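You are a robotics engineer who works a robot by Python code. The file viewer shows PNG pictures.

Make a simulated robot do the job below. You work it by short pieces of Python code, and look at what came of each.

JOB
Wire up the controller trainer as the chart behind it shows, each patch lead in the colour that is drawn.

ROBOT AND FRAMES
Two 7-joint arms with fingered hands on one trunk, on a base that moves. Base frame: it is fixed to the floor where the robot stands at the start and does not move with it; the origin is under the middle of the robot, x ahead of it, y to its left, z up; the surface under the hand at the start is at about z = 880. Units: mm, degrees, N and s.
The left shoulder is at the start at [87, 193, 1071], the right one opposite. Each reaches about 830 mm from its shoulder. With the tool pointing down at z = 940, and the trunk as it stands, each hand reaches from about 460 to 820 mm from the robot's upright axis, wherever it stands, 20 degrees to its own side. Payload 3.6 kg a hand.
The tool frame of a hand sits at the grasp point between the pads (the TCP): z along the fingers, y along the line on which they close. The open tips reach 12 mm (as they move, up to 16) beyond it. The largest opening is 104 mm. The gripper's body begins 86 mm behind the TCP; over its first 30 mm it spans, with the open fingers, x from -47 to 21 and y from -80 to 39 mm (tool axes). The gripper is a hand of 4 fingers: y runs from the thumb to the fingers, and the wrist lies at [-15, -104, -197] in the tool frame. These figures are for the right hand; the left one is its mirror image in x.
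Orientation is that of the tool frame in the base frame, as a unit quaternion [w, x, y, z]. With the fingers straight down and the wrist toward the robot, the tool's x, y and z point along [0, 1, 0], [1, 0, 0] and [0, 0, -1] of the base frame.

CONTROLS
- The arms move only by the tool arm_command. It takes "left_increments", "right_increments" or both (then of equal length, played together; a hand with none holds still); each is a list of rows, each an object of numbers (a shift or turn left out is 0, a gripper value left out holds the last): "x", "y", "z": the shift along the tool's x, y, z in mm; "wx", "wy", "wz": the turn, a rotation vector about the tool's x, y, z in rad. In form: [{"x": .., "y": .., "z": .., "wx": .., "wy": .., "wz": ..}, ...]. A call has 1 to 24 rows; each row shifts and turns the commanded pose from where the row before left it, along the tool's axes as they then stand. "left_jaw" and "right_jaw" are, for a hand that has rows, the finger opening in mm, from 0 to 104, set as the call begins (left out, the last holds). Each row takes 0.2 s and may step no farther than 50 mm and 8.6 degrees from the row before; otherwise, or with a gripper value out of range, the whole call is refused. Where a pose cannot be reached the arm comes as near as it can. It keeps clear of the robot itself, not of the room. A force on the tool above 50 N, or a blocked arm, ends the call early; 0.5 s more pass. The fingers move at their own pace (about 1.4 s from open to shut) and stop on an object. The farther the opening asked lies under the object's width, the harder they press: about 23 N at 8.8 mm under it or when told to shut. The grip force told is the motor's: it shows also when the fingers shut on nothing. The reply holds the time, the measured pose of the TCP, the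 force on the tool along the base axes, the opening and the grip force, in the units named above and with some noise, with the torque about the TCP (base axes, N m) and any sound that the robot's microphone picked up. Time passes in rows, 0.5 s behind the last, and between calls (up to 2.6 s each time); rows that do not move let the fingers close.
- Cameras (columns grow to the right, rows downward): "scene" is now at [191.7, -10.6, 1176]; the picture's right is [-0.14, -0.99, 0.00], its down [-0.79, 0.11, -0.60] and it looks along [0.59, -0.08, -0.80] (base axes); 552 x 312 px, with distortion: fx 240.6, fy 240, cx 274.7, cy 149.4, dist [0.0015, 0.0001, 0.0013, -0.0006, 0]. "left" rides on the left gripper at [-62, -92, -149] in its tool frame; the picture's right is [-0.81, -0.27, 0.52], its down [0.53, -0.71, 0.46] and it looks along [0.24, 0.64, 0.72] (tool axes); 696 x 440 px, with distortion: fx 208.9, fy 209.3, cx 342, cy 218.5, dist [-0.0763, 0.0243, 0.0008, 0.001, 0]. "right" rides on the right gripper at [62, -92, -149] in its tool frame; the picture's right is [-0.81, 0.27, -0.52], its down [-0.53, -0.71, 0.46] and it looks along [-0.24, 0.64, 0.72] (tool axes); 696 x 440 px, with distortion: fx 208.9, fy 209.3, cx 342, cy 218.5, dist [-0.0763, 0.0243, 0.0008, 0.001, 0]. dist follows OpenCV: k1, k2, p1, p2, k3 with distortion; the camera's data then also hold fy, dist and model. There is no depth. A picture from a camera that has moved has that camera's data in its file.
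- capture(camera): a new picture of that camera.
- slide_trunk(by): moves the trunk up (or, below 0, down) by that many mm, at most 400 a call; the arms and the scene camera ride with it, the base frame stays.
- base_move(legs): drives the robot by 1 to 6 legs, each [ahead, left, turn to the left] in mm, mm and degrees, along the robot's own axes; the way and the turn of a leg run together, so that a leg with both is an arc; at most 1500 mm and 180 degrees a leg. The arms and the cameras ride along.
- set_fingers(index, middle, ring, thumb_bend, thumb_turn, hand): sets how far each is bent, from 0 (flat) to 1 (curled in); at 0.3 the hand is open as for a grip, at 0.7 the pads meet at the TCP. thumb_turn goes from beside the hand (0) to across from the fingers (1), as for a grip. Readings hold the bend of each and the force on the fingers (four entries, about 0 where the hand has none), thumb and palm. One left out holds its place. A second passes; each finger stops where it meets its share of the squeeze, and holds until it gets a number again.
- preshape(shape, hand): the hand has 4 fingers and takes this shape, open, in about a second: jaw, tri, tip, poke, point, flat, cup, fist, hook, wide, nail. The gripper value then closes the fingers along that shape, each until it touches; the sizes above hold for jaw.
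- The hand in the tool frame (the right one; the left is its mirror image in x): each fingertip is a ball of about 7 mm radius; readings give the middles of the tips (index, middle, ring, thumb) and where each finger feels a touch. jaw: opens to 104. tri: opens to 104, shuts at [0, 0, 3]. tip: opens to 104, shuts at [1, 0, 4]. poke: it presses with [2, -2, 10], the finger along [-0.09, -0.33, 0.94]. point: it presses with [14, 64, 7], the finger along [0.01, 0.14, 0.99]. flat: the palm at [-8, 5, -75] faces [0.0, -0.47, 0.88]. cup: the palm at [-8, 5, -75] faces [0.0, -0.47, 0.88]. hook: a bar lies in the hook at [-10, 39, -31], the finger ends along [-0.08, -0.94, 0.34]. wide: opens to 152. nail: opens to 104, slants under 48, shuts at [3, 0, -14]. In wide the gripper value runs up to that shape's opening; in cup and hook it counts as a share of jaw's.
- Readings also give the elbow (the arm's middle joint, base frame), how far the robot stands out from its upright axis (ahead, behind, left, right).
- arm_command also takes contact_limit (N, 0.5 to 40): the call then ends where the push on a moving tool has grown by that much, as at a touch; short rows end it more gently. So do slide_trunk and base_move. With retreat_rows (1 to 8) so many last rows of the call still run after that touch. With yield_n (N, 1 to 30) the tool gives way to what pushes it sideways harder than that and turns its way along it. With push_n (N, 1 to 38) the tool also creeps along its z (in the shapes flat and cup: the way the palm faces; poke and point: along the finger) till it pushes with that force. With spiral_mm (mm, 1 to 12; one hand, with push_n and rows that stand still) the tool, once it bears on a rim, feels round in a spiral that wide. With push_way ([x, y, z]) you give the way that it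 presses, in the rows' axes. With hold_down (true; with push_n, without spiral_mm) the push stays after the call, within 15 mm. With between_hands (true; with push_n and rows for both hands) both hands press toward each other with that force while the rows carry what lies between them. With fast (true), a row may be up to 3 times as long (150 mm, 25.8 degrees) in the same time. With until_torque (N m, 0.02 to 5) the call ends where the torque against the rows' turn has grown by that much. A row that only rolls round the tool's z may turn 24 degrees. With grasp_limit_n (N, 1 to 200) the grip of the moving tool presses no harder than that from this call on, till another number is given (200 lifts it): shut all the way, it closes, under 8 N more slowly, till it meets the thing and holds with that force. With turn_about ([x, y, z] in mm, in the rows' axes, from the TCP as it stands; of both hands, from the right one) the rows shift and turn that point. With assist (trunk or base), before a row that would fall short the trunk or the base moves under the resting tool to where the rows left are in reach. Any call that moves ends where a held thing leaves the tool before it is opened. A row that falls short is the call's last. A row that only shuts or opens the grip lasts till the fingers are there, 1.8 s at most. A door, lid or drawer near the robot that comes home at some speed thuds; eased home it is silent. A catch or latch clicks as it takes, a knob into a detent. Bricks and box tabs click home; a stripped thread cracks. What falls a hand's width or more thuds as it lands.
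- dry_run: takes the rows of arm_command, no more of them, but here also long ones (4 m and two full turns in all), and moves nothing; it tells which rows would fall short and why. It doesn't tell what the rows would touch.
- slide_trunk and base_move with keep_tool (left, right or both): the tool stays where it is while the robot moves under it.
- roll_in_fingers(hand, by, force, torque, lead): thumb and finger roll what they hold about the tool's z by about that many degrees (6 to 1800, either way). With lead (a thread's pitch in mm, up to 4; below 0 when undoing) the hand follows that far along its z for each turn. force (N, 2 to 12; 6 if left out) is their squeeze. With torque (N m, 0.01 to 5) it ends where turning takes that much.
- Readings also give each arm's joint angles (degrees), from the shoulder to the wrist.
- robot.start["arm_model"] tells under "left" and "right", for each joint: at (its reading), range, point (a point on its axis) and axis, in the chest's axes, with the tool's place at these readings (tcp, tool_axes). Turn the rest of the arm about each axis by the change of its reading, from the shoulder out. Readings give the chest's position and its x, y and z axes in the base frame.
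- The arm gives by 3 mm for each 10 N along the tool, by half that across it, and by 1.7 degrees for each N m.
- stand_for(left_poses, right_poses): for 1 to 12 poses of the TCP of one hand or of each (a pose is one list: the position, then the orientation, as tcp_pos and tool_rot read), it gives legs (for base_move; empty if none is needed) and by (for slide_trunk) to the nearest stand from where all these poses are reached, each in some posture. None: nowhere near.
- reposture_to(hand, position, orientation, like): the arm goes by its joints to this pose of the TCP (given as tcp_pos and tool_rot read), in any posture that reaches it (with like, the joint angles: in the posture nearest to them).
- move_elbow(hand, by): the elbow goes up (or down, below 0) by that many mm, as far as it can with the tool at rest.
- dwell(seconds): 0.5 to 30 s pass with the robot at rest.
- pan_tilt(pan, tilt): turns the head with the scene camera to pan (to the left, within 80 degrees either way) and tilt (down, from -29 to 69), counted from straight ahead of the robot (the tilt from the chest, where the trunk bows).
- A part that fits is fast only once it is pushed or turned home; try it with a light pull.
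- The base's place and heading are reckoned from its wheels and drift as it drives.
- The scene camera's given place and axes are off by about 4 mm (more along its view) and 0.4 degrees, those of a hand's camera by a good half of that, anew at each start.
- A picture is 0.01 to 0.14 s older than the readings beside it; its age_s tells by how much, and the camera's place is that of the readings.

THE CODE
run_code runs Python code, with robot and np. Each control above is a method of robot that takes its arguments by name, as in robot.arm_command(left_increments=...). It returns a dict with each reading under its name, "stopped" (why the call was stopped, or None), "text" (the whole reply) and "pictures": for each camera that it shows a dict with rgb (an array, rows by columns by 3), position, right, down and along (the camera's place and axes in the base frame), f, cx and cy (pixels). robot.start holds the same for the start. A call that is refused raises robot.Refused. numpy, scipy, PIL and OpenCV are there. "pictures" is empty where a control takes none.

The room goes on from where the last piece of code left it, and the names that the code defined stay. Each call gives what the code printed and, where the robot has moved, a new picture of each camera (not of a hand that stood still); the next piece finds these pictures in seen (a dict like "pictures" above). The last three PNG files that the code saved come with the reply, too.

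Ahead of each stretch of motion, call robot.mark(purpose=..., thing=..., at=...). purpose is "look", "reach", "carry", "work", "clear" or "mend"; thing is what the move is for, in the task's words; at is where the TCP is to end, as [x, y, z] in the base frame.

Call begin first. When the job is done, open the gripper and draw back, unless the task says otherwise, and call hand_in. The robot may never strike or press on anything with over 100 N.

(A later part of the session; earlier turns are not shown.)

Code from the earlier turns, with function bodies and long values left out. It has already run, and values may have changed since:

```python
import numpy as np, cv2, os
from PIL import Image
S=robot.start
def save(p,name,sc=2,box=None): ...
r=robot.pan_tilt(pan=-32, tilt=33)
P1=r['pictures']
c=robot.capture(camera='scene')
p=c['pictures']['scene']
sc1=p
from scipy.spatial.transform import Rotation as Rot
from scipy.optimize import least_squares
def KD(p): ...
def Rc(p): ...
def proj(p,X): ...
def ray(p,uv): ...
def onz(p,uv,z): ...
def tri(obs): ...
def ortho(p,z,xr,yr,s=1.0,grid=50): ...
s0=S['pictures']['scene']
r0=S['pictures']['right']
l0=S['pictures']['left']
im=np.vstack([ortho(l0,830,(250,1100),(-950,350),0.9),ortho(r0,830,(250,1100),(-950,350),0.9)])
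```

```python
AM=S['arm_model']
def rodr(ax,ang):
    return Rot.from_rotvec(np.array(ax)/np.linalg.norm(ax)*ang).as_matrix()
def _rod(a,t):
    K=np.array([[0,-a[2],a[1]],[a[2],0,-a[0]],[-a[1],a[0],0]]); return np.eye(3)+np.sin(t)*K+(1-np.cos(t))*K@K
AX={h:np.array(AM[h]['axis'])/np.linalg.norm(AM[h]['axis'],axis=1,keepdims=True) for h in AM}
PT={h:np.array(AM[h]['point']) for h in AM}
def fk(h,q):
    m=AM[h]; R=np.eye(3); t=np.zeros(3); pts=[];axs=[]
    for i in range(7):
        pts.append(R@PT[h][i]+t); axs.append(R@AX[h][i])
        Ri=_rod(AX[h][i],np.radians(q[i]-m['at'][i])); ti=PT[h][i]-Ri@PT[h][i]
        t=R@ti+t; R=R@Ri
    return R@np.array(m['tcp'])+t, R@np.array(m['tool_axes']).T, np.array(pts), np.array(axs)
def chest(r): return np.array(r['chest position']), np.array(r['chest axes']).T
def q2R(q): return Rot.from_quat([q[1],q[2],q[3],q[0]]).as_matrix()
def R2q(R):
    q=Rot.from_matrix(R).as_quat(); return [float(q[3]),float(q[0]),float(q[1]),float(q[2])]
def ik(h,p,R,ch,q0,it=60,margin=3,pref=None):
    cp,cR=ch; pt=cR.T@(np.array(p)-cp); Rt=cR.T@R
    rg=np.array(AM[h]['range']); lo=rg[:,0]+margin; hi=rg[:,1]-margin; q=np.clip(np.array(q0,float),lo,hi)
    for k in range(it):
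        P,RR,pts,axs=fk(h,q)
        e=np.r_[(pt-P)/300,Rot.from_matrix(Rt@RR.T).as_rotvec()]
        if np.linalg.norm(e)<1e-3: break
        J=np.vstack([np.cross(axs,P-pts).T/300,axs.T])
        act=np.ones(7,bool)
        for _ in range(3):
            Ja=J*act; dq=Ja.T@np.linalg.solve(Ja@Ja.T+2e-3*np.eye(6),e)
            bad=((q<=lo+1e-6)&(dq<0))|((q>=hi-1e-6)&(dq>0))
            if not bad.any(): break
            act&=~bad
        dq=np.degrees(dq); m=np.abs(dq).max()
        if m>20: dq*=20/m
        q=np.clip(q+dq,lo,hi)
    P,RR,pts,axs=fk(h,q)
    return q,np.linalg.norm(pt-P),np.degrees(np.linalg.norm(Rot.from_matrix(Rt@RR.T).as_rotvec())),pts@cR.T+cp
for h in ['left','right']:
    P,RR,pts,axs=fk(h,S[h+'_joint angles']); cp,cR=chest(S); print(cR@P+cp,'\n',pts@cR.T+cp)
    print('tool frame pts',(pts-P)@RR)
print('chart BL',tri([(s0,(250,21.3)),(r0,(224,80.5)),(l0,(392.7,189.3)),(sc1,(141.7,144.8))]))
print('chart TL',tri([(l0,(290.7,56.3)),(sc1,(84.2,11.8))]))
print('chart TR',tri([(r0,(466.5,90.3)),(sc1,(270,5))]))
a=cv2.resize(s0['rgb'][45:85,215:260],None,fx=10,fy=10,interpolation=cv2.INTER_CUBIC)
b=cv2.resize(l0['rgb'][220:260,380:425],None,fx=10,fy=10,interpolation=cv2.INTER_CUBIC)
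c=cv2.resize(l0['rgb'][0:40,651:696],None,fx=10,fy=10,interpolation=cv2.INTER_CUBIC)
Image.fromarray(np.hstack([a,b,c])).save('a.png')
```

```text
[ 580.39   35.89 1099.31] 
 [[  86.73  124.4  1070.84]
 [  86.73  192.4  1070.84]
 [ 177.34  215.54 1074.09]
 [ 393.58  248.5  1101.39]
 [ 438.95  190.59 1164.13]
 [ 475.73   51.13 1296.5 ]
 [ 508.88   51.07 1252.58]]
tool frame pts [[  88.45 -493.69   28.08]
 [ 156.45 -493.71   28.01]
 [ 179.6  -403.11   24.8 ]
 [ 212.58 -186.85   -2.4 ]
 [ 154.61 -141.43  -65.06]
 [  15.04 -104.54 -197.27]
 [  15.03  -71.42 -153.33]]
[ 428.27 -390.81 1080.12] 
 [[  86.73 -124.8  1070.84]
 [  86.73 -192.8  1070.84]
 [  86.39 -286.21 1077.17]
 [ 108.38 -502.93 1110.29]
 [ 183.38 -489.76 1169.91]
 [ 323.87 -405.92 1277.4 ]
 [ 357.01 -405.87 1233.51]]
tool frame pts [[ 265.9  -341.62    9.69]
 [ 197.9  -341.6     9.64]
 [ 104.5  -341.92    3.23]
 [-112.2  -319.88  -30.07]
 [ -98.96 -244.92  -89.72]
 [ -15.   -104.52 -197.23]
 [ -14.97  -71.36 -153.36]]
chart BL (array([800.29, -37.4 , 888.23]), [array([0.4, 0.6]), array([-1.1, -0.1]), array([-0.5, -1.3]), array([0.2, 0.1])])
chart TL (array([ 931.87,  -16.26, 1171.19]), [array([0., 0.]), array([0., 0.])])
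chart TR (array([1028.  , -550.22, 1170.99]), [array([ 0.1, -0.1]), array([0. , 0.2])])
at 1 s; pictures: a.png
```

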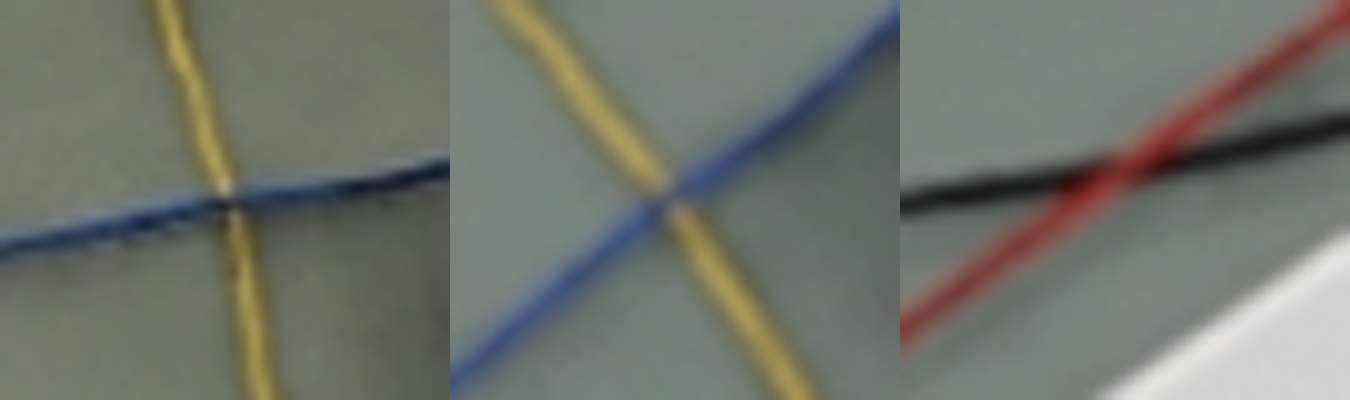

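```python
def unit(v): v=np.array(v,float); return v/np.linalg.norm(v)
DOWN=np.array([0,0,-1.])
def a_tool(h,th):  # pin direction in tool frame; th>0: toward the index side
    s=1 if h=='right' else -1
    return np.array([s*np.sin(np.radians(th)),0,np.cos(np.radians(th))])
def R_pick(h,az,th):
    a=np.array([np.cos(np.radians(az)),np.sin(np.radians(az)),0]); at=a_tool(h,th)
    dt=unit(np.array([0,0,1.])-at*at[2]) if abs(at[0])>1e-6 else None
    A=np.c_[a,DOWN,np.cross(a,DOWN)]; B=np.c_[at,dt,np.cross(at,dt)]
    return A@B.T
def R_ins(h,yaz,th):  # pin down, tool y at azimuth yaz
    y=np.array([np.cos(np.radians(yaz)),np.sin(np.radians(yaz)),0]); at=a_tool(h,th); yt=np.array([0,1.,0])
    A=np.c_[DOWN,y,np.cross(DOWN,y)]; B=np.c_[at,yt,np.cross(at,yt)]
    return A@B.T
rng=np.random.default_rng(0)
def ik_multi(h,p,R,ch,seeds):
    for q0 in seeds:
        q,e,a,pts=ik(h,p,R,ch,q0,it=40)
        if e<1 and a<0.5: return q,pts
    return None,None
qs=S['right_joint angles']
seeds=[qs,[60,40,0,80,90,-60,0],[80,70,60,60,0,-60,90],[60,60,30,90,60,-90,-90]]
import time; t0=time.time()
ch0=chest(S)
for nm,az,th in [('left',90,45),('fwd',0,45),('back',180,45),('back60',180,60),('right',-90,-45),('back-',180,-45)]:
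    print(nm)
    for x in [900,800,700,600,500,400]:
        row=''
        for y in range(400,-801,-100):
            q,pts=ik_multi('right',[x,y,832],R_pick('right',az,th),ch0,seeds[:3])
            row+=' %5s'%('.' if q is None else int(pts[3][2]))
        print(x,row)
    print(time.time()-t0)
```

```text
left
900      .     .     .     .     .     .     .     .     .     .     .     .     .
800      .     .     .     .     .     .     .     .     .     .     .     .     .
700      .     .   932   899   890  1049  1046  1038     .     .     .     .     .
600      .   896   852   838  1068  1162  1074  1075  1048     .     .     .     .
500      .   835   807   799  1067  1075   950   902   899   938     .     .     .
400      .   802   776   772     .     .   822   816   834   879     .     .     .
10.027304410934448
fwd
900      .     .     .     .     .     .     .     .     .     .     .     .     .
800      .     .     .     .     .     .   936   922   938     .     .     .     .
700      .     .     .     .   908   861   839  1066  1098  1110   937     .     .
600      .     .     .     .   836   810   792   787   889   878   877   912     .
500      .     .     .     .   799   785   767   837   831   809   817   851   931
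400      .     .     .     .     .   789     .     .     .   773   784   818   881
20.76300549507141
back
900      .     .     .     .     .     .     .     .     .     .     .     .     .
800      .     .     .     .     .     .     .     .     .     .     .     .     .
700      .     .     .     .     .     .     .     .     .     .     .     .     .
600      .     .     .     .     .     .     .     .     .     .     .     .     .
500      .     .     .  1013   952   961  1005     .     .     .     .     .     .
400      .     .   921   889   876  1099  1108  1105  1087     .     .     .     .
34.52090311050415
back60
900      .     .     .     .     .     .     .     .     .     .     .     .     .
800      .     .     .     .     .     .     .     .     .     .     .     .     .
700      .     .     .     .     .     .     .     .     .     .     .     .     .
600      .     .     .     .     .     .     .     .     .     .     .     .     .
500      .     .     .   950   929   926  1106  1088     .     .     .     .     .
400      .     .   913   887   877  1140  1148  1146  1129     .     .     .     .
48.4194130897522
right
900      .     .     .     .     .     .     .     .     .     .     .     .     .
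800      .     .     .     .     .     .     .     .     .     .     .     .     .
700      .     .     .     .     .   969   953   947  1108  1123  1080     .     .
600      .     .     .     .  1008   988   921  1140  1171  1151  1133  1106     .
500      .     .     .     .     .  1106  1067  1185  1170  1127   967   956   978
400      .     .     .     .  1131  1139  1144     .     .   889   867   877   919
59.62347674369812
back-
900      .     .     .     .     .     .     .     .     .     .     .     .     .
800      .     .     .     .     .     .     .     .     .     .     .     .     .
700      .     .     .     .     .     .     .     .     .     .     .     .     .
600      .     .     .     .     .     .     .     .     .     .     .     .     .
500      .     .     .     .     .     .  1115  1112  1094  1063     .     .     .
400      .     .     .     .  1121  1124  1130  1135  1163  1145  1120     .     .
72.55868411064148
at 1 s; pictures: none, as the robot has not moved
```

```python
robot.mark(purpose="reach", thing="patch lead", at=list(S['right_tcp_pos']))
r=robot.preshape(shape='tip',hand='right')
def show(r,h=None):
    keys=['tcp_pos','tool_rot','ft_force','wrist_torque','gripper_width','grasp_force','bend','finger forces','fingertips','joint angles','elbow']
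    print('t',r.get('time'),'stopped:',r['stopped'])
    for hh in ([h] if h else ['left','right']):
        print(hh,{k:r.get(hh+'_'+k) for k in keys})
    std=('time','left_','right_','trunk travel','robot x','stands out','chest','head pan')
    ex=[l for l in r['text'].split('\n') if not l.startswith(std)]
    if ex: print('EXTRA',ex)
show(r,'right')
def cap(c): return robot.capture(camera=c)['pictures'][c]
p=cap('scene'); save(p,'a.png',6,(330,0,480,120))
p=cap('right'); save(p,'b.png',4,(270,140,480,360))
```

```text
t 2.2 stopped: None
right {'tcp_pos': [428.2, -390.3, 1080.4], 'tool_rot': [0.001, 0.706, 0.708, 0.0], 'ft_force': [-0.3, -0.2, 0.3], 'wrist_torque': [0.04, 0.01, 0.03], 'gripper_width': 102.0, 'grasp_force': 0.1, 'bend': [0.31, 0.9, 0.92, 0.33, 0.97], 'finger forces': [0.0, 0.1, 0.1, 0.1, 0.0, 0.1], 'fingertips': [[-0.2, 57.0, 3.6], [-9.1, -3.2, -43.3], [-25.2, -7.6, -51.2], [-0.1, -59.5, 2.7]], 'joint angles': [37.1, 93.9, 36.0, 113.1, 93.7, -90.4, 25.4], 'elbow': [110.8, -501.3, 1111.1]}
at 2 s; pictures: scene, a.png, b.png
```

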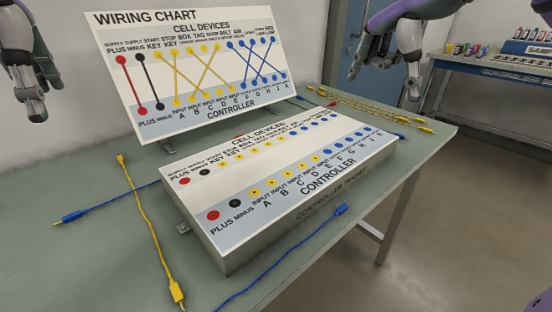

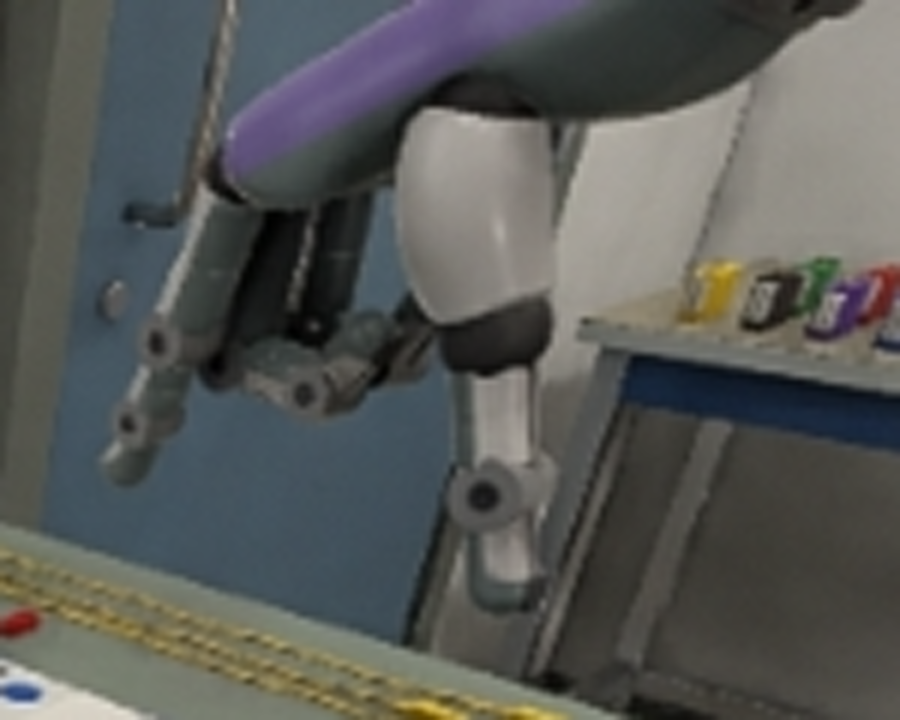

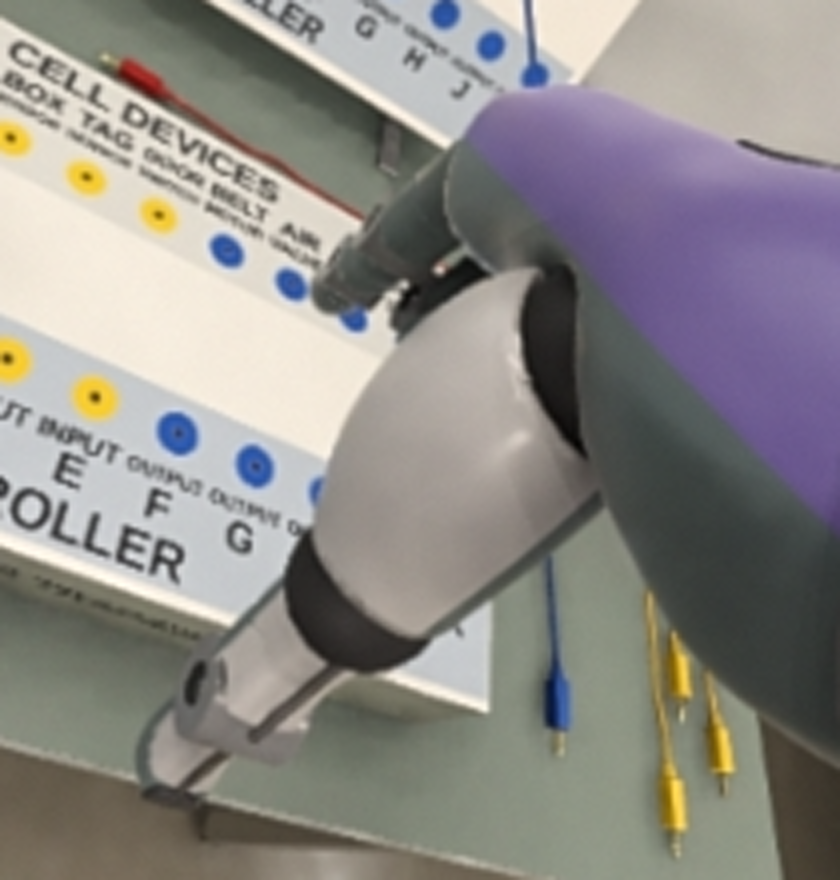

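```python
O=np.array([495.5,-109.5,883.]); ang=np.radians(8.4); V=np.array([np.cos(ang),np.sin(ang),0]); U=np.array([np.sin(ang),-np.cos(ang),0])
def toT(X): d=np.atleast_2d(X)-O; return np.c_[d@U,d@V,np.atleast_2d(X)[:,2]].squeeze()
for z in [50,100,200,300]: print(z,onz(r0,[(84,402),(80,412),(40,408)],z))
print('left leg foot',toT(onz(s0,[(196,297),(220,289)],0)),'right leg foot',toT(onz(s0,[(441,217)],0)),toT(onz(sc1,[(379,266)],0)))
print('table corner',toT(onz(s0,[(96,257)],824)),toT(onz(sc1,[(458,126.5),(316,82)],824)), toT(onz(s0,[(126,27)],824)))
ps=cap('scene'); pr=cap('right')
Rr=q2R(r['right_tool_rot']); tp=np.array(r['right_tcp_pos'])
def on_toolx(p,uv,x,Rr,tp):
    d=Rr.T@ray(p,uv)[0]; o=Rr.T@(p['position']-tp); return o+d*(x-o[0])/d[0]
for nm,uv,x in [('idx tip',(128,468),0),('mid dip',(305,395),-2),('mid low',(315,417),-10),('mid pip',(218,368),-3),('mid pip low',(222,390),-11),('ring dip low',(410,383),-27),('thumb tip low',(505,612),0),('thumb dip',(483,495),10)]:
    print(nm,on_toolx(ps,(uv[0]/6+330-0.4,uv[1]/6-0.4),x,Rr,tp))
save(r0,'a.png',3,(0,250,480,440))
```

```text
50 [[ 101.47 -122.28   50.  ]
 [  82.37 -133.85   50.  ]
 [  81.43  -44.02   50.  ]]
100 [[ 111.42 -131.03  100.  ]
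 [  93.12 -142.11  100.  ]
 [  92.23  -56.08  100.  ]]
200 [[ 131.31 -148.53  200.  ]
 [ 114.64 -158.64  200.  ]
 [ 113.82  -80.22  200.  ]]
300 [[ 151.2  -166.04  300.  ]
 [ 136.15 -175.16  300.  ]
 [ 135.41 -104.35  300.  ]]
left leg foot [[-426.88  -92.05    0.  ]
 [-326.52  -91.78    0.  ]] right leg foot [788.64 -94.06   0.  ] [783.42 -91.76   0.  ]
table corner [-353.47 -141.48  824.  ] [[ 844.29 -138.37  824.  ]
 [ 846.2   502.08  824.  ]] [-357.6   519.09  824.  ]
idx tip [ 0.   57.5   1.07]
mid dip [ -2.     5.83 -30.63]
mid low [-10.     6.87 -23.66]
mid pip [ -3.    35.13 -31.58]
mid pip low [-11.    38.52 -23.97]
ring dip low [-27.    -6.65 -33.02]
thumb tip low [  0.   -62.59   5.43]
thumb dip [ 10.   -54.19 -22.36]
at 2 s; pictures: a.png
```

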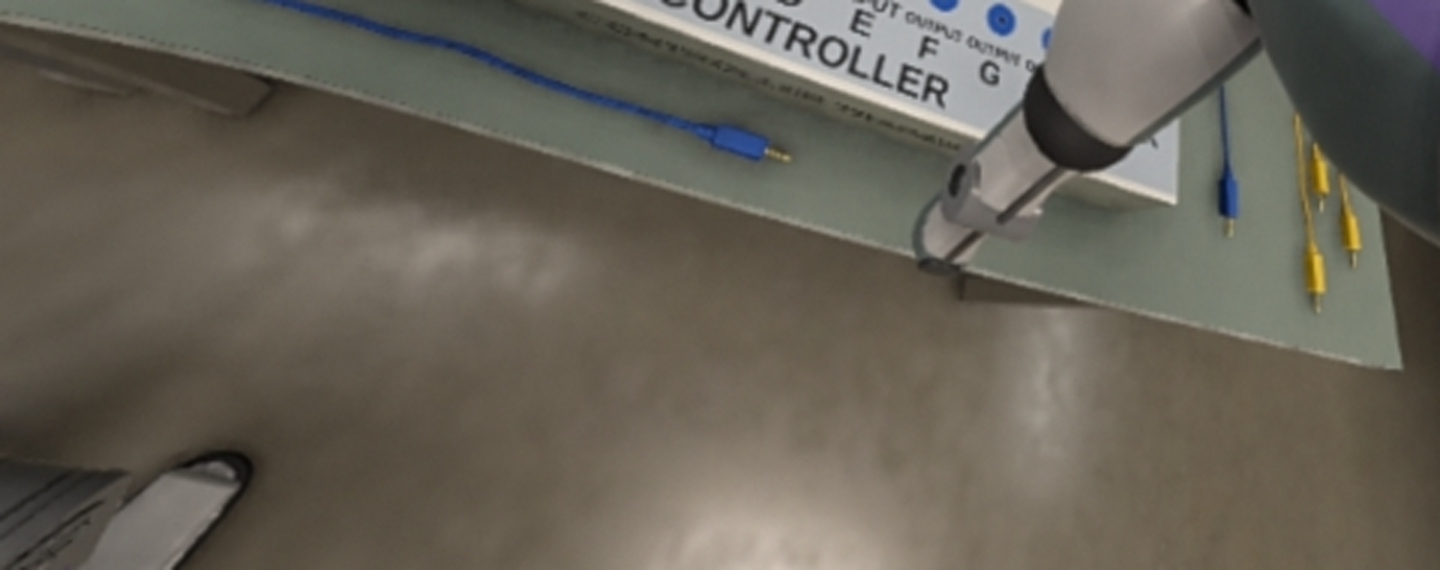

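```python
ST=dict(S); ST.update({k:v for k,v in r.items() if k!='pictures'})
LOG=[]
def upd(r):
    for k,v in r.items():
        if k!='pictures': ST[k]=v
    LOG.append({k:v for k,v in r.items() if k!='pictures'})
    return r
def pose(h): return np.array(ST[h+'_tcp_pos'],float), q2R(ST[h+'_tool_rot'])
def W(u,v,z): 
    X=O+u*U+v*V; X[2]=z; return X
def drive_to(u,v,head=None,**kw):
    x,y,hd=ST['robot x, y, heading']; tgt=W(u,v,0)
    hd1=np.degrees(np.arctan2(V[1],V[0]))+(head or 0); dth=hd1-hd
    if abs(dth)<0.7: dth=0
    a=np.radians(hd+dth/2); d=tgt[:2]-np.array([x,y]); k=1 if dth==0 else np.radians(dth/2)/np.sin(np.radians(dth/2))
    leg=[float(k*(d[0]*np.cos(a)+d[1]*np.sin(a))),float(k*(-d[0]*np.sin(a)+d[1]*np.cos(a))),float(dth)]
    r=upd(robot.base_move(legs=[leg],**kw)); x,y,hd=r['robot x, y, heading']
    print('leg',np.round(leg,1),'stopped',r['stopped'],'now',toT([x,y,0])[:2],hd,'t',r['time'])
    return r
robot.mark(purpose="reach", thing="red patch lead", at=[float(x) for x in W(665,260,830)])
r=drive_to(620,-430)
r=upd(robot.pan_tilt(pan=8,tilt=40))
show(r); print(r['chest position'],r['chest axes'],r['stands out'])
s2=cap('scene'); l2=cap('left'); r2=cap('right')
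save(s2,'a.png',3)
```

```text
leg [ 106.2 -797.6    8.4] stopped None now [ 618.6 -422.6] 9.7 t 9.4
t 10.9 stopped: None
left {'tcp_pos': [735.3, -650.1, 1098.8], 'tool_rot': [0.0, 0.645, 0.764, 0.0], 'ft_force': [0.3, -1.2, 0.9], 'wrist_torque': [0.01, 0.0, -0.01], 'gripper_width': 103.9, 'grasp_force': 0.1, 'bend': [0.3, 0.3, 0.3, 0.3, 0.97], 'finger forces': [0.0, 0.0, 0.0, 0.1, 0.0, 0.0], 'fingertips': [[-6.3, 57.8, 3.3], [11.0, 58.9, 4.3], [27.3, 60.3, -0.4], [0.3, -59.0, 1.4]], 'joint angles': [126.3, 14.3, -48.0, 88.3, 51.1, -115.2, 51.9], 'elbow': [515.1, -472.1, 1099.8]}
right {'tcp_pos': [656.6, -1097.2, 1079.7], 'tool_rot': [0.0, 0.645, 0.765, -0.001], 'ft_force': [0.0, -0.2, 0.8], 'wrist_torque': [0.0, 0.0, 0.01], 'gripper_width': 101.8, 'grasp_force': 0.1, 'bend': [0.31, 0.93, 0.95, 0.3, 0.97], 'finger forces': [0.0, 0.0, 0.0, 0.0, 0.0, 0.0], 'fingertips': [[-0.2, 57.0, 3.6], [-8.7, -4.5, -46.3], [-25.2, -7.8, -55.4], [-0.7, -59.3, 2.3]], 'joint angles': [37.1, 93.9, 36.0, 113.1, 93.7, -90.4, 25.4], 'elbow': [358.1, -1259.5, 1110.4]}
[237.7, -770.8, 1081.7] [[0.8147, 0.1397, -0.5628], [-0.169, 0.9856, 0.0], [0.5547, 0.0951, 0.8266]] [657.0, 284.0, 323.0, 567.0]
at 11 s; pictures: scene, right, left, a.png
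```

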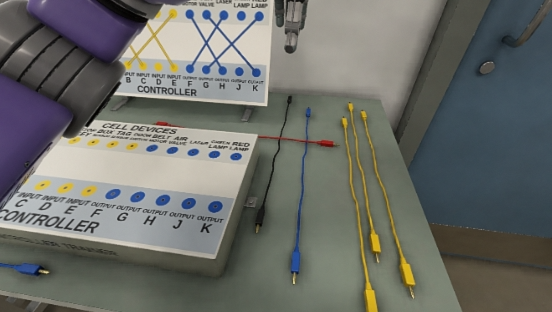

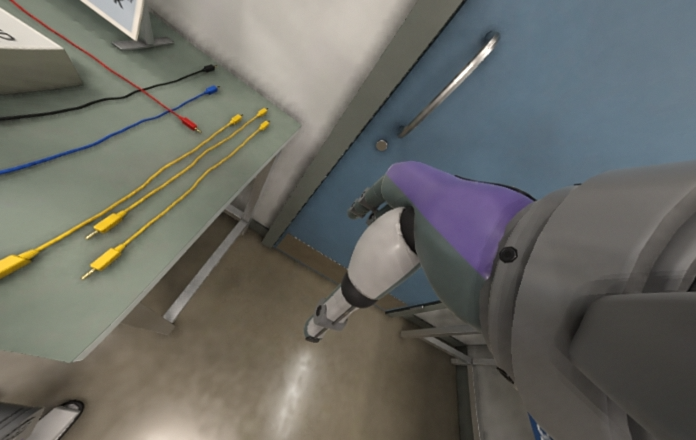

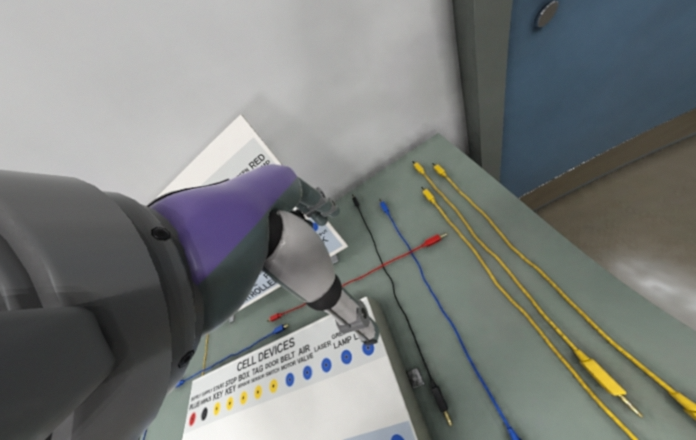

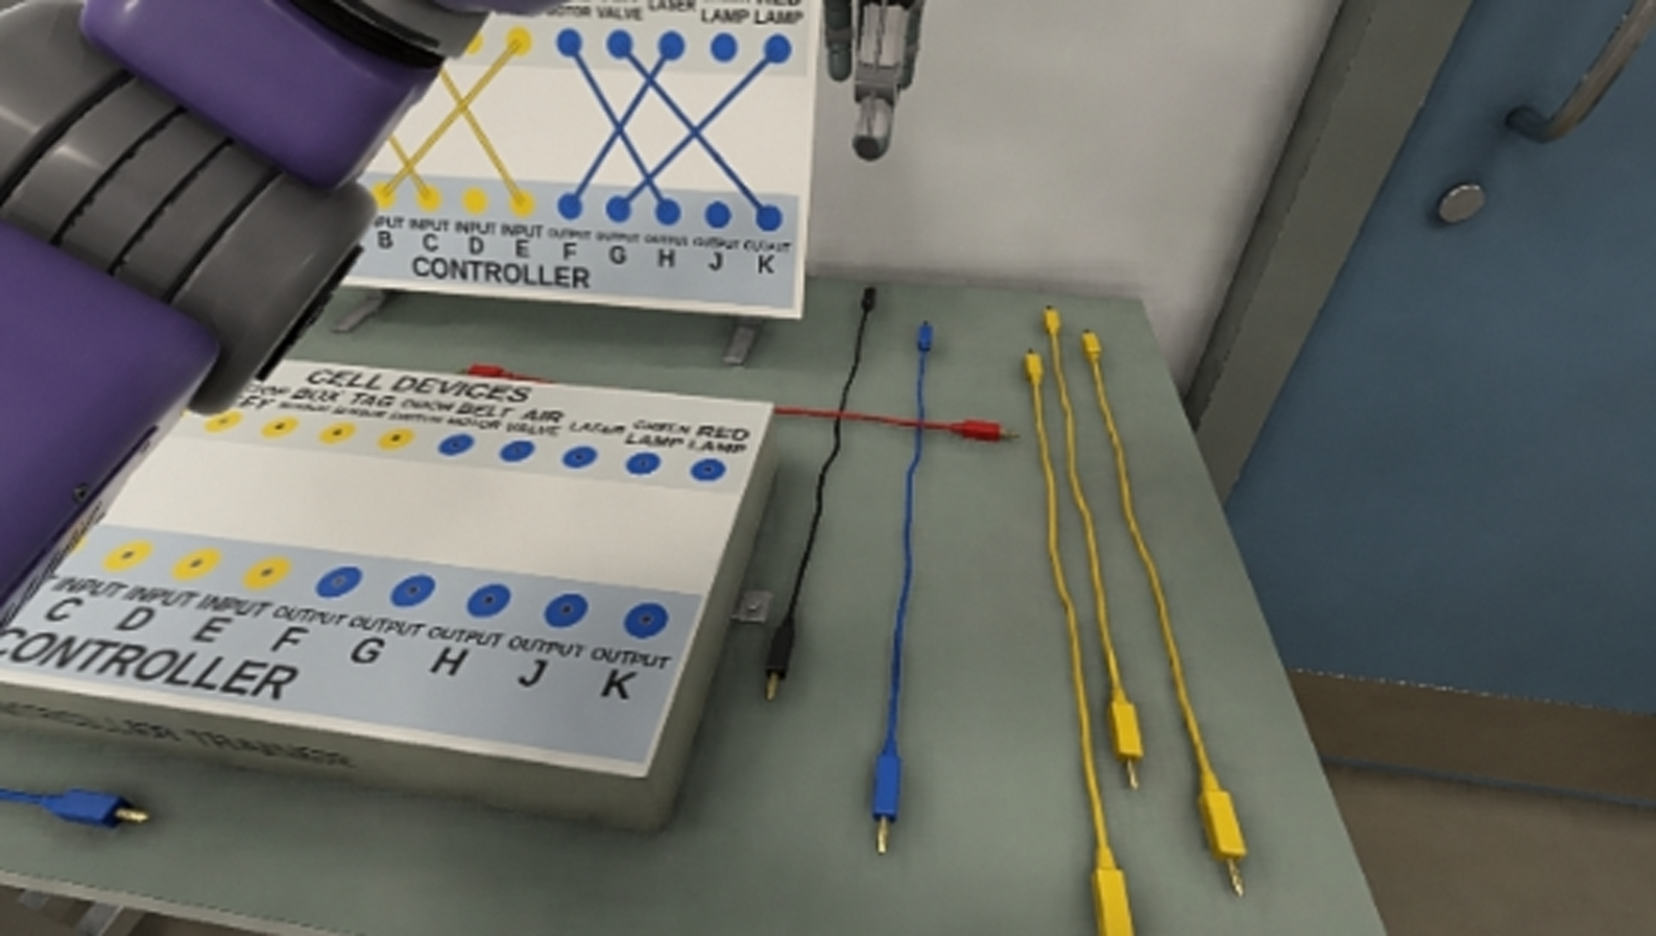

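```python
PITCH=44.; ROWD=120.
COL=['r','k']+['y']*5+['b']*5
def frameUV(ang): return np.array([np.sin(ang),-np.cos(ang),0]),np.array([np.cos(ang),np.sin(ang),0])
def patch(p,c,u,v,half,s):
    g=np.arange(-half,half+1e-6,1/s); A,B=np.meshgrid(g,-g)
    X=c+A.ravel()[:,None]*u+B.ravel()[:,None]*v
    uv=proj(p,X).astype(np.float32); H,Wd=p['rgb'].shape[:2]
    ok=((uv[:,0]>0)&(uv[:,0]<Wd-1)&(uv[:,1]>0)&(uv[:,1]<H-1)).reshape(A.shape)
    im=cv2.remap(np.ascontiguousarray(p['rgb']),uv[:,0].reshape(A.shape),uv[:,1].reshape(A.shape),cv2.INTER_CUBIC)
    return im,ok
def colscore(im,c):
    f=im.astype(np.float32); R_,G_,B_=f[...,0],f[...,1],f[...,2]
    if c=='y': return (R_+G_)/2-B_
    if c=='b': return -(R_+G_)/2
    if c=='r': return -(G_+B_)/2
    return -(R_+G_+B_)/3
def colmask(im,c):
    f=im.astype(np.float32)+1; R_,G_,B_=f[...,0],f[...,1],f[...,2]
    if c=='y': return (B_/R_<0.6)&(G_/R_>0.68)&(R_>80)
    if c=='b': return (R_/B_<0.55)&(B_>60)
    if c=='r': return (G_/R_<0.55)&(R_>70)
    return f.max(-1)<70
def bright(im):
    f=im.astype(np.float32)+1; return (f.min(-1)>95)&(f.min(-1)/f.max(-1)>0.68)
from scipy.ndimage import map_coordinates
RD=11.0
def find_sockets(p,O_,ang_,search=20,skip=()):
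    u,v=frameUV(ang_); s=2; half=search+17; out={}; acc=None
    g=np.arange(-16,16.01,1/s); A,B=np.meshgrid(g,g); rr=np.hypot(A,B)
    kd=((rr<RD-1.5)&(rr>4)).astype(np.float32); kd/=kd.sum(); kr=((rr>RD+1.5)&(rr<RD+4)).astype(np.float32); kr/=kr.sum()
    maps={}
    for row in (0,1):
        for i in range(12):
            if (row,i) in skip: continue
            c=O_+u*PITCH*i+v*ROWD*row
            im,ok=patch(p,c,u,v,half,s)
            if ok.mean()<0.3: continue
            m=cv2.matchTemplate((colmask(im,COL[i])&ok).astype(np.float32),kd,cv2.TM_CCORR)*cv2.matchTemplate((bright(im)&ok).astype(np.float32),kr,cv2.TM_CCORR)
            maps[(row,i)]=m
    for (row,i),m in maps.items():
        if m.max()<0.3: continue
        iy,ix=np.unravel_index(np.argmax(cv2.GaussianBlur(m,(0,0),1.5)),m.shape); n=(m.shape[0]-1)/2
        c=O_+u*(PITCH*i+(ix-n)/s)+v*(ROWD*row-(iy-n)/s)
        for it in range(2):
            im,ok=patch(p,c,u,v,20,4); sc=colscore(im,COL[i]); br=bright(im)&ok; cm=colmask(im,COL[i])&ok
            th=np.radians(np.arange(0,360,6)); rs=np.arange(6,16.5,0.25)
            yy=80-4*np.outer(np.sin(th),rs); xx=80+4*np.outer(np.cos(th),rs)
            pr=map_coordinates(sc,[yy,xx],order=1); b_=map_coordinates(br.astype(float),[yy,xx],order=0); c_=map_coordinates(cm.astype(float),[yy,xx],order=0)
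            E=[]
            for k in range(len(th)):
                if c_[k,:6].mean()<0.5 or b_[k,-10:].mean()<0.5: continue
                hi=pr[k,:8].mean(); lo=np.sort(pr[k,-14:])[:6].mean(); mid=(hi+lo)/2
                j=np.argmax(pr[k]<mid)
                if j==0: continue
                rr_=rs[j-1]+0.25*(pr[k,j-1]-mid)/(pr[k,j-1]-pr[k,j]); E.append([rr_*np.cos(th[k]),rr_*np.sin(th[k])])
            if len(E)<36: break
            E=np.array(E); f=least_squares(lambda x:np.hypot(*(E-x[:2]).T)-x[2],[0,0,RD],loss='soft_l1',f_scale=0.3)
            c=c+u*f.x[0]+v*f.x[1]
        else:
            if abs(f.x[2]-RD)<1.3 and np.std(f.fun)<0.9: out[(row,i)]=(proj(p,c)[0],c,f.x[2],len(E))
    return out
for nm,p in [('s0',s0),('r0',r0),('l0',l0),('sc1',sc1),('s2',s2),('l2',l2)]:
    d=find_sockets(p,O,ang)
    print(nm,len(d),np.mean([x[2] for x in d.values()]))
    print(' '.join('%d%s(%.1f,%.1f)'%(k[1],'BT'[k[0]],*(toT(x[1])[:2]-[44*k[1],120*k[0]])) for k,x in d.items()))
```

```text
s0 24 11.014299391314674
0B(0.9,1.2) 1B(1.1,1.3) 2B(1.3,1.4) 3B(1.4,1.5) 4B(1.6,1.5) 5B(1.8,1.6) 6B(2.0,1.7) 7B(2.1,1.6) 8B(2.1,1.6) 9B(2.4,1.4) 10B(2.3,1.6) 11B(2.7,1.8) 0T(0.9,1.8) 1T(1.1,2.1) 2T(1.3,2.2) 3T(1.2,1.9) 4T(1.5,2.2) 5T(1.8,2.4) 6T(1.8,1.9) 7T(2.0,2.5) 8T(2.0,2.1) 9T(2.5,2.2) 10T(2.3,2.5) 11T(2.8,2.2)
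r0 18 10.822829734775619
0B(0.3,2.0) 1B(0.3,1.9) 2B(0.2,1.7) 3B(0.1,1.6) 4B(0.0,1.4) 5B(-0.1,1.1) 6B(-0.1,1.1) 7B(-0.3,0.9) 8B(-0.6,0.7) 0T(0.5,2.0) 1T(0.5,1.8) 2T(0.4,1.8) 3T(0.4,1.6) 4T(0.3,1.4) 5T(0.2,1.2) 6T(0.1,1.1) 7T(-0.1,0.9) 8T(-0.2,0.6)
l0 12 10.714956524255896
0B(-1.5,-0.9) 1B(-1.6,-1.1) 2B(-1.8,-1.3) 3B(-2.1,-1.5) 0T(-1.2,-1.2) 1T(-1.3,-1.5) 2T(-1.5,-1.5) 3T(-1.7,-1.7) 4T(-2.0,-1.9) 5T(-2.3,-2.1) 6T(-2.6,-2.3) 7T(-3.0,-2.6)
sc1 24 10.953612701505525
0B(-0.2,-0.6) 1B(-0.2,-0.5) 2B(-0.0,-0.4) 3B(0.0,-0.1) 4B(0.1,0.0) 5B(0.1,-0.1) 6B(0.6,0.3) 7B(0.6,0.1) 8B(0.7,0.2) 9B(1.1,0.5) 10B(1.2,0.7) 11B(1.4,0.5) 0T(-0.4,-0.4) 1T(-0.2,-0.2) 2T(-0.1,0.1) 3T(-0.1,0.2) 4T(-0.0,0.1) 5T(0.2,0.4) 6T(0.5,0.5) 7T(0.5,0.9) 8T(0.4,0.7) 9T(1.0,1.2) 10T(0.9,0.9) 11T(1.3,1.0)
s2 17 11.056485312995308
4B(-12.5,-7.9) 5B(-12.7,-7.2) 6B(-12.6,-6.6) 7B(-12.6,-6.0) 8B(-12.6,-5.2) 9B(-12.5,-4.6) 10B(-12.7,-4.1) 11B(-12.6,-3.3) 3T(-14.5,-8.3) 4T(-14.7,-7.5) 5T(-14.6,-7.0) 6T(-14.7,-6.4) 7T(-14.6,-5.5) 8T(-14.5,-5.1) 9T(-14.5,-4.3) 10T(-14.6,-3.6) 11T(-14.6,-2.9)
l2 11 10.786782467203558
0T(-16.2,-7.2) 2T(-15.6,-6.0) 3T(-15.6,-5.7) 4T(-15.3,-5.2) 5T(-15.3,-4.7) 6T(-15.2,-4.2) 7T(-15.2,-3.9) 8T(-15.2,-3.4) 9T(-15.0,-2.9) 10T(-15.4,-2.5) 11T(-15.4,-2.0)
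at 11 s; pictures: none, as the robot has not moved
```

```python
CAL={c:np.zeros(6) for c in ['scene','left','right']}
OBS=[]; STANDS={0:np.array([495.5,-109.5,np.radians(8.4)])}; ZP=883.; CUR=0
def corr(p,c=None,x=None):
    c=c or p['cam']; x=CAL[c] if x is None else x
    raw=p.get('raw',p); R0=Rc(raw)
    R1=Rot.from_rotvec(np.radians(x[3:])).as_matrix()@R0
    q=dict(raw); q['raw']=raw; q['cam']=c; q['position']=raw['position']+x[:3]@R0; q['right'],q['down'],q['along']=R1
    return q
def set_frame():
    global O,U,V,ang
    s=STANDS[CUR]; O=np.array([s[0],s[1],ZP]); ang=s[2]; U,V=frameUV(ang)
def new_stand():
    global CUR
    STANDS[CUR+1]=STANDS[CUR].copy(); CUR+=1
PLUGGED=set()
def add_obs(p,c=None,search=20,stand=None):
    c=c or p['cam']; st=CUR if stand is None else stand; s=STANDS[st]
    d=find_sockets(corr(p,c),np.array([s[0],s[1],ZP]),s[2],search=search,skip=PLUGGED)
    if len(d)>=2:
        raw={k:v for k,v in p.get('raw',p).items() if k!='rgb'}
        OBS.append(dict(cam=c,p=raw,stand=st,ij=np.array(list(d.keys())),uv=np.array([x[0] for x in d.values()])))
    return len(d)
def sockW(s,z,ij):
    u,v=frameUV(s[2]); return np.array([s[0],s[1],z])+np.outer(ij[:,1]*PITCH,u)+np.outer(ij[:,0]*ROWD,v)
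def calibrate(full=True,verbose=True):
    global ZP
    sts=sorted({o['stand'] for o in OBS}) if full else [CUR]
    obs=[o for o in OBS if o['stand'] in sts]
    if not obs: print('no obs'); return
    cams=['scene','left','right']
    def unpack(x):
        st={s:x[3*k:3*k+3]*[1,1,1e-3] for k,s in enumerate(sts)}; n=3*len(sts)
        if full: return st,x[n],{c:x[n+1+6*k:n+7+6*k] for k,c in enumerate(cams)}
        return st,ZP,CAL
    def res(x):
        st,z,cal=unpack(x); e=[]
        for o in obs:
            e.append(((proj(corr(o['p'],o['cam'],cal[o['cam']]),sockW(st[o['stand']],z,o['ij']))-o['uv'])/0.25).ravel()*min(1,np.sqrt(8/len(o['uv']))))
        if full:
            for c in cams: e.append(cal[c]/(np.array([3,3,4,.3,.3,.3])*(1 if c=='scene' else 0.6)))
        return np.concatenate(e)
    x0=np.concatenate([STANDS[s]*[1,1,1e3] for s in sts]+([[ZP]]+[CAL[c] for c in cams] if full else []))
    f=least_squares(res,x0,loss='soft_l1',f_scale=2)
    st,z,cal=unpack(f.x); STANDS.update(st); ZP=z
    for c in cams: CAL[c]=np.array(cal[c])
    set_frame()
    if verbose:
        print('stand',CUR,O,np.degrees(ang))
        if full: print(CAL)
        for o in obs[-8:]:
            e=proj(corr(o['p'],o['cam']),sockW(STANDS[o['stand']],ZP,o['ij']))-o['uv']; print(' ',o['cam'],o['stand'],len(e),'mean',e.mean(0),'rms %.2f'%np.sqrt((e**2).mean()))
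for c,p in [('scene',s0),('right',r0),('left',l0),('scene',sc1)]: add_obs(p,c)
new_stand()
for c,p in [('scene',s2),('left',l2)]: add_obs(p,c)
calibrate()
def cap(c):
    p=corr(robot.capture(camera=c)['pictures'][c],c); return p
def capn(c,n=3):
    ps=[robot.capture(camera=c)['pictures'][c] for _ in range(n)]; p=dict(ps[-1])
    p['rgb']=np.mean([q['rgb'] for q in ps],0).round().astype(np.uint8)
    return corr(p,c)
def orthoT(p,z,u0,v0,half=40,s=6,tick=10):
    im,ok=patch(p,W(u0,v0,z),U,V,half,s); im=im.copy(); n=im.shape[0]
    for t in np.arange(np.ceil((u0-half)/tick)*tick,u0+half,tick):
        x=int(round((t-u0+half)*s)); cv2.line(im,(x,0),(x,6),(255,255,255),1)
        if (t/tick)%2==0: cv2.putText(im,str(int(t)),(x-12,18),0,0.4,(255,255,255),1)
        for w in np.arange(np.ceil((v0-half)/tick)*tick,v0+half,tick):
            y=int(round((v0+half-w)*s)); im[min(y,n-1),min(x,n-1)]=(255,0,255); cv2.circle(im,(x,y),1,(255,0,255),-1)
    for w in np.arange(np.ceil((v0-half)/tick)*tick,v0+half,tick):
        y=int(round((v0+half-w)*s)); cv2.line(im,(0,y),(6,y),(255,255,255),1)
        if (w/tick)%2==0: cv2.putText(im,str(int(w)),(8,y+4),0,0.4,(255,255,255),1)
    return im
s2=capn('scene',4); l2=capn('left',4); r2=capn('right',4)
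Image.fromarray(np.vstack([np.hstack([orthoT(p,830,665,260) for p in (s2,l2,r2)]),np.hstack([orthoT(p,830,742,5) for p in (s2,l2,r2)])])).save('a.png')
```

```text
stand 1 [486.16 -99.19 881.22] 9.135769182827126
{'scene': array([ 0.69,  0.66,  2.89,  0.04, -0.07, -0.14]), 'left': array([ 1.77, -0.94,  0.4 , -0.02,  0.03,  0.22]), 'right': array([ 0.47,  1.75,  0.01,  0.07, -0.01,  0.17])}
  scene 0 24 mean [-0.    0.05] rms 0.11
  right 0 18 mean [0.   0.01] rms 0.04
  left 0 12 mean [ 0.02 -0.02] rms 0.07
  scene 0 24 mean [-0.01  0.01] rms 0.05
  scene 1 17 mean [ 0.01 -0.06] rms 0.08
  left 1 11 mean [0.   0.03] rms 0.07
at 11 s; pictures: a.png
```

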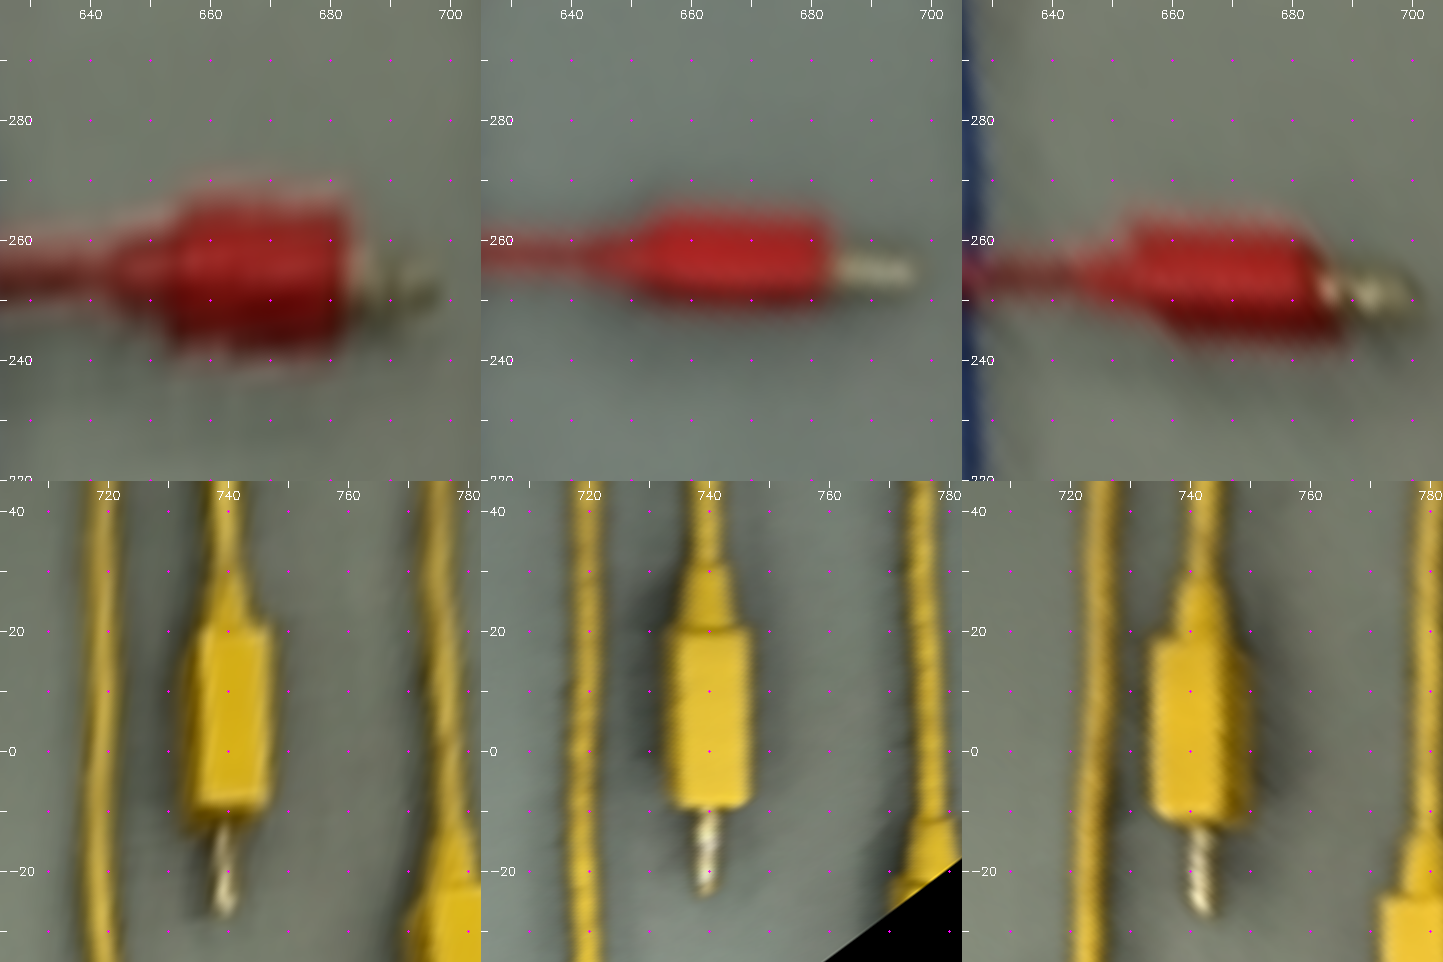

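```python
from scipy.optimize import minimize
from scipy.interpolate import PchipInterpolator
from scipy.spatial.transform import Slerp, RotationSpline
def chroma(im,c):
    f=im.astype(np.float32)+2; R_,G_,B_=f[...,0],f[...,1],f[...,2]
    if c=='y': return np.clip((((R_+G_)/2-B_)/((R_+G_)/2+B_)-0.17)/0.35,0,1)
    if c=='b': return np.clip(((B_-R_)/(B_+R_)-0.06)/0.34,0,1)
    if c=='r': return np.clip(((R_-G_)/(R_+G_)-0.08)/0.42,0,1)
    return np.clip((85-f.max(-1))/45,0,1)
BW=12.; BL=30.
def plug_parts(c,a,b):
    n=np.cross(a,b); t=np.radians(np.arange(0,360,30)); ring=np.outer(np.cos(t),b)+np.outer(np.sin(t),n)
    box=np.array([c+a*i*BL/2+b*j*BW/2+n*k*BW/2 for i in(-1,1) for j in(-1,1) for k in(-1,1)])
    rel=np.vstack([c-a*15+ring*4,c-a*25+ring*2.6]); cord=np.vstack([c-a*25+ring*2,c-a*33+ring*2])
    pin=np.vstack([c+a*15+ring*2,c+a*28.5+ring*2,[c+a*30]])
    return box,rel,cord,pin
def sil(p,parts,x0,y0,w,h,ss=8):
    m=np.zeros((h*ss,w*ss),np.uint8)
    for P in parts:
        uv=((proj(p,P)-[x0,y0]+0.5)*ss-0.5).astype(np.float32); hull=cv2.convexHull(uv)
        cv2.fillConvexPoly(m,np.round(hull*16).astype(np.int32),255,cv2.LINE_AA,4)
    return cv2.GaussianBlur(cv2.resize(m.astype(np.float32)/255,(w,h),interpolation=cv2.INTER_AREA),(0,0),0.6)
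def overlay(p,c,a,b,half=None,size=420,extra=()):
    uv=proj(p,c)[0]; d=np.linalg.norm(c-p['position']); half=half or int(42*p['f']/d*1.1)+2
    x0,y0=int(uv[0])-half,int(uv[1])-half; sc=size/(2*half)
    M=np.array([[sc,0,(-x0+0.5)*sc-0.5],[0,sc,(-y0+0.5)*sc-0.5]]); im=cv2.warpAffine(np.ascontiguousarray(p['rgb']),M,(size,size),flags=cv2.INTER_CUBIC)
    f=lambda P:((proj(p,P)-[x0,y0]+0.5)*sc-0.5)
    box,rel,cord,pin=plug_parts(c,a,b)
    for P in (box,pin,rel):
        cv2.polylines(im,[np.round(cv2.convexHull(f(P).astype(np.float32))*16).astype(np.int32)],True,(0,255,255),1,cv2.LINE_AA,4)
    for X in extra: cv2.drawMarker(im,tuple(int(round(t)) for t in f(X)[0]),(255,0,255),cv2.MARKER_CROSS,9,1)
    return im
def azv(az): return np.array([np.cos(np.radians(az)),np.sin(np.radians(az)),0])
UP=-DOWN
def fit_lying(ps,col,c0,az0,freez=False,steps=(3,3,8)):
    data=[]
    for p in ps:
        P=np.vstack(plug_parts(c0,azv(az0),UP)[:2]); uv=proj(p,P); mg=int(9*p['f']/np.linalg.norm(c0-p['position']))+2
        x0,y0=np.floor(uv.min(0)).astype(int)-mg; x1,y1=np.ceil(uv.max(0)).astype(int)+mg
        x0=max(x0,0);y0=max(y0,0);x1=min(x1,p['rgb'].shape[1]);y1=min(y1,p['rgb'].shape[0])
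        data.append((p,x0,y0,x1-x0,y1-y0,chroma(p['rgb'][y0:y1,x0:x1],col)))
    def cost(x):
        c=c0+[x[0],x[1],x[3] if freez else 0]; parts=plug_parts(c,azv(az0+x[2]),UP); e=0
        for p,x0,y0,w,h,m in data:
            wt=1-sil(p,parts[3:],x0,y0,w,h)*0.9
            e+=(wt*(sil(p,parts[:3],x0,y0,w,h)-m)**2).sum()
        return e
    n=4 if freez else 3; x=np.zeros(n)
    for k in range(2):
        sim=np.vstack([x,x+np.diag((list(steps)+[2])[:n])/(1+2*k)])
        x=minimize(cost,x,method='Nelder-Mead',options=dict(initial_simplex=sim,xatol=0.05,fatol=0.01)).x
    return c0+[x[0],x[1],x[3] if freez else 0],az0+x[2]
AZV=lambda: np.degrees(ang)
for col,u_,v_,az in [('y',740,6,180),('b',616,-50,180),('r',667,257,-90),('k',553,5,180),('y',778,-38,180)]:
    ps=[s2,l2,r2] if col=='r' or u_==740 else ([s2,l2] if col=='k' else [s2,r2] if col=='y' else [s2])
    c,az_=fit_lying(ps,col,W(u_,v_,827.2),AZV()+az,freez=len(ps)>1); print(col,toT(c),az_-AZV())
def mkpath(p0,R0,wps,step=40,rot=7.5,nmin=3,ease=0.5):
    P=[np.array(p0,float)]+[np.array(w[0],float) for w in wps]; Rs=[R0]
    for w in wps: Rs.append(Rs[-1] if w[1] is None else w[1])
    RR=Rot.from_matrix(np.array(Rs))
    seg=[max(np.linalg.norm(P[i+1]-P[i])/step,np.degrees((RR[i].inv()*RR[i+1]).magnitude())/rot,1e-3) for i in range(len(P)-1)]
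    T=np.r_[0,np.cumsum(seg)]; fp=PchipInterpolator(T,np.array(P)); fr=Slerp(T,RR)
    n=max(nmin,int(np.ceil(T[-1]*1.05)))
    while True:
        w=np.ones(n)
        if n>=3: w[0]=w[-1]=ease
        t=np.r_[0,np.cumsum(w)]/w.sum()*T[-1]; t[-1]=T[-1]; pp=fp(t); rr=fr(t)
        if np.linalg.norm(np.diff(pp,axis=0),axis=1).max()<=min(49,step*1.2) and np.degrees((rr[:-1].inv()*rr[1:]).magnitude()).max()<=8.4: break
        n+=1
    return pp,rr.as_matrix()
def torows(pp,rr):
    rows=[]
    for i in range(len(pp)-1):
        d=rr[i].T@(pp[i+1]-pp[i]); w=Rot.from_matrix(rr[i].T@rr[i+1]).as_rotvec()
        rows.append(dict(zip(['x','y','z','wx','wy','wz'],[float(t) for t in np.r_[d,w]])))
    return rows
def plan(h,wps,**kw):
    p0,R0=pose(h); return torows(*mkpath(p0,R0,wps,**kw))
cR_,azR=fit_lying([s2,l2,r2],'r',W(667,257,827.2),AZV()-90)
Image.fromarray(np.hstack([overlay(p,cR_,azv(azR),UP) for p in (s2,l2,r2)])).save('a.png')
Rp=R_pick('left',azR,45); print(Rp)
rows=plan('left',[(cR_+[0,0,60],Rp),(cR_,Rp)]); print(len(rows))
d=robot.dry_run(left_increments=rows); print(d)
```

```text
y [740.19   6.19 826.44] 180.40440075469073
b [616.61 -42.   827.2 ] 179.95011683444295
r [666.76 257.83 825.76] -92.08797943267132
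k [547.36  26.69 828.17] 172.24798764031408
y [778.8  -37.01 826.66] 180.9882589102331
[[-0.08  0.99  0.08]
 [ 0.7   0.12 -0.7 ]
 [-0.71  0.   -0.71]]
9
{'stopped': None, 'text': 'every row is in reach\nleft fingertips at the last pose, as now bent (base frame): [[905.0, -715.0, 829.0], [904.0, -704.0, 816.0], [903.0, -689.0, 807.0], [788.0, -725.0, 825.0]]', 'every row is in reach': '', 'left fingertips at the last pose, as now bent (base frame)': [[905.0, -715.0, 829.0], [904.0, -704.0, 816.0], [903.0, -689.0, 807.0], [788.0, -725.0, 825.0]], 'pictures': {}}
at 11 s; pictures: scene, a.png
```

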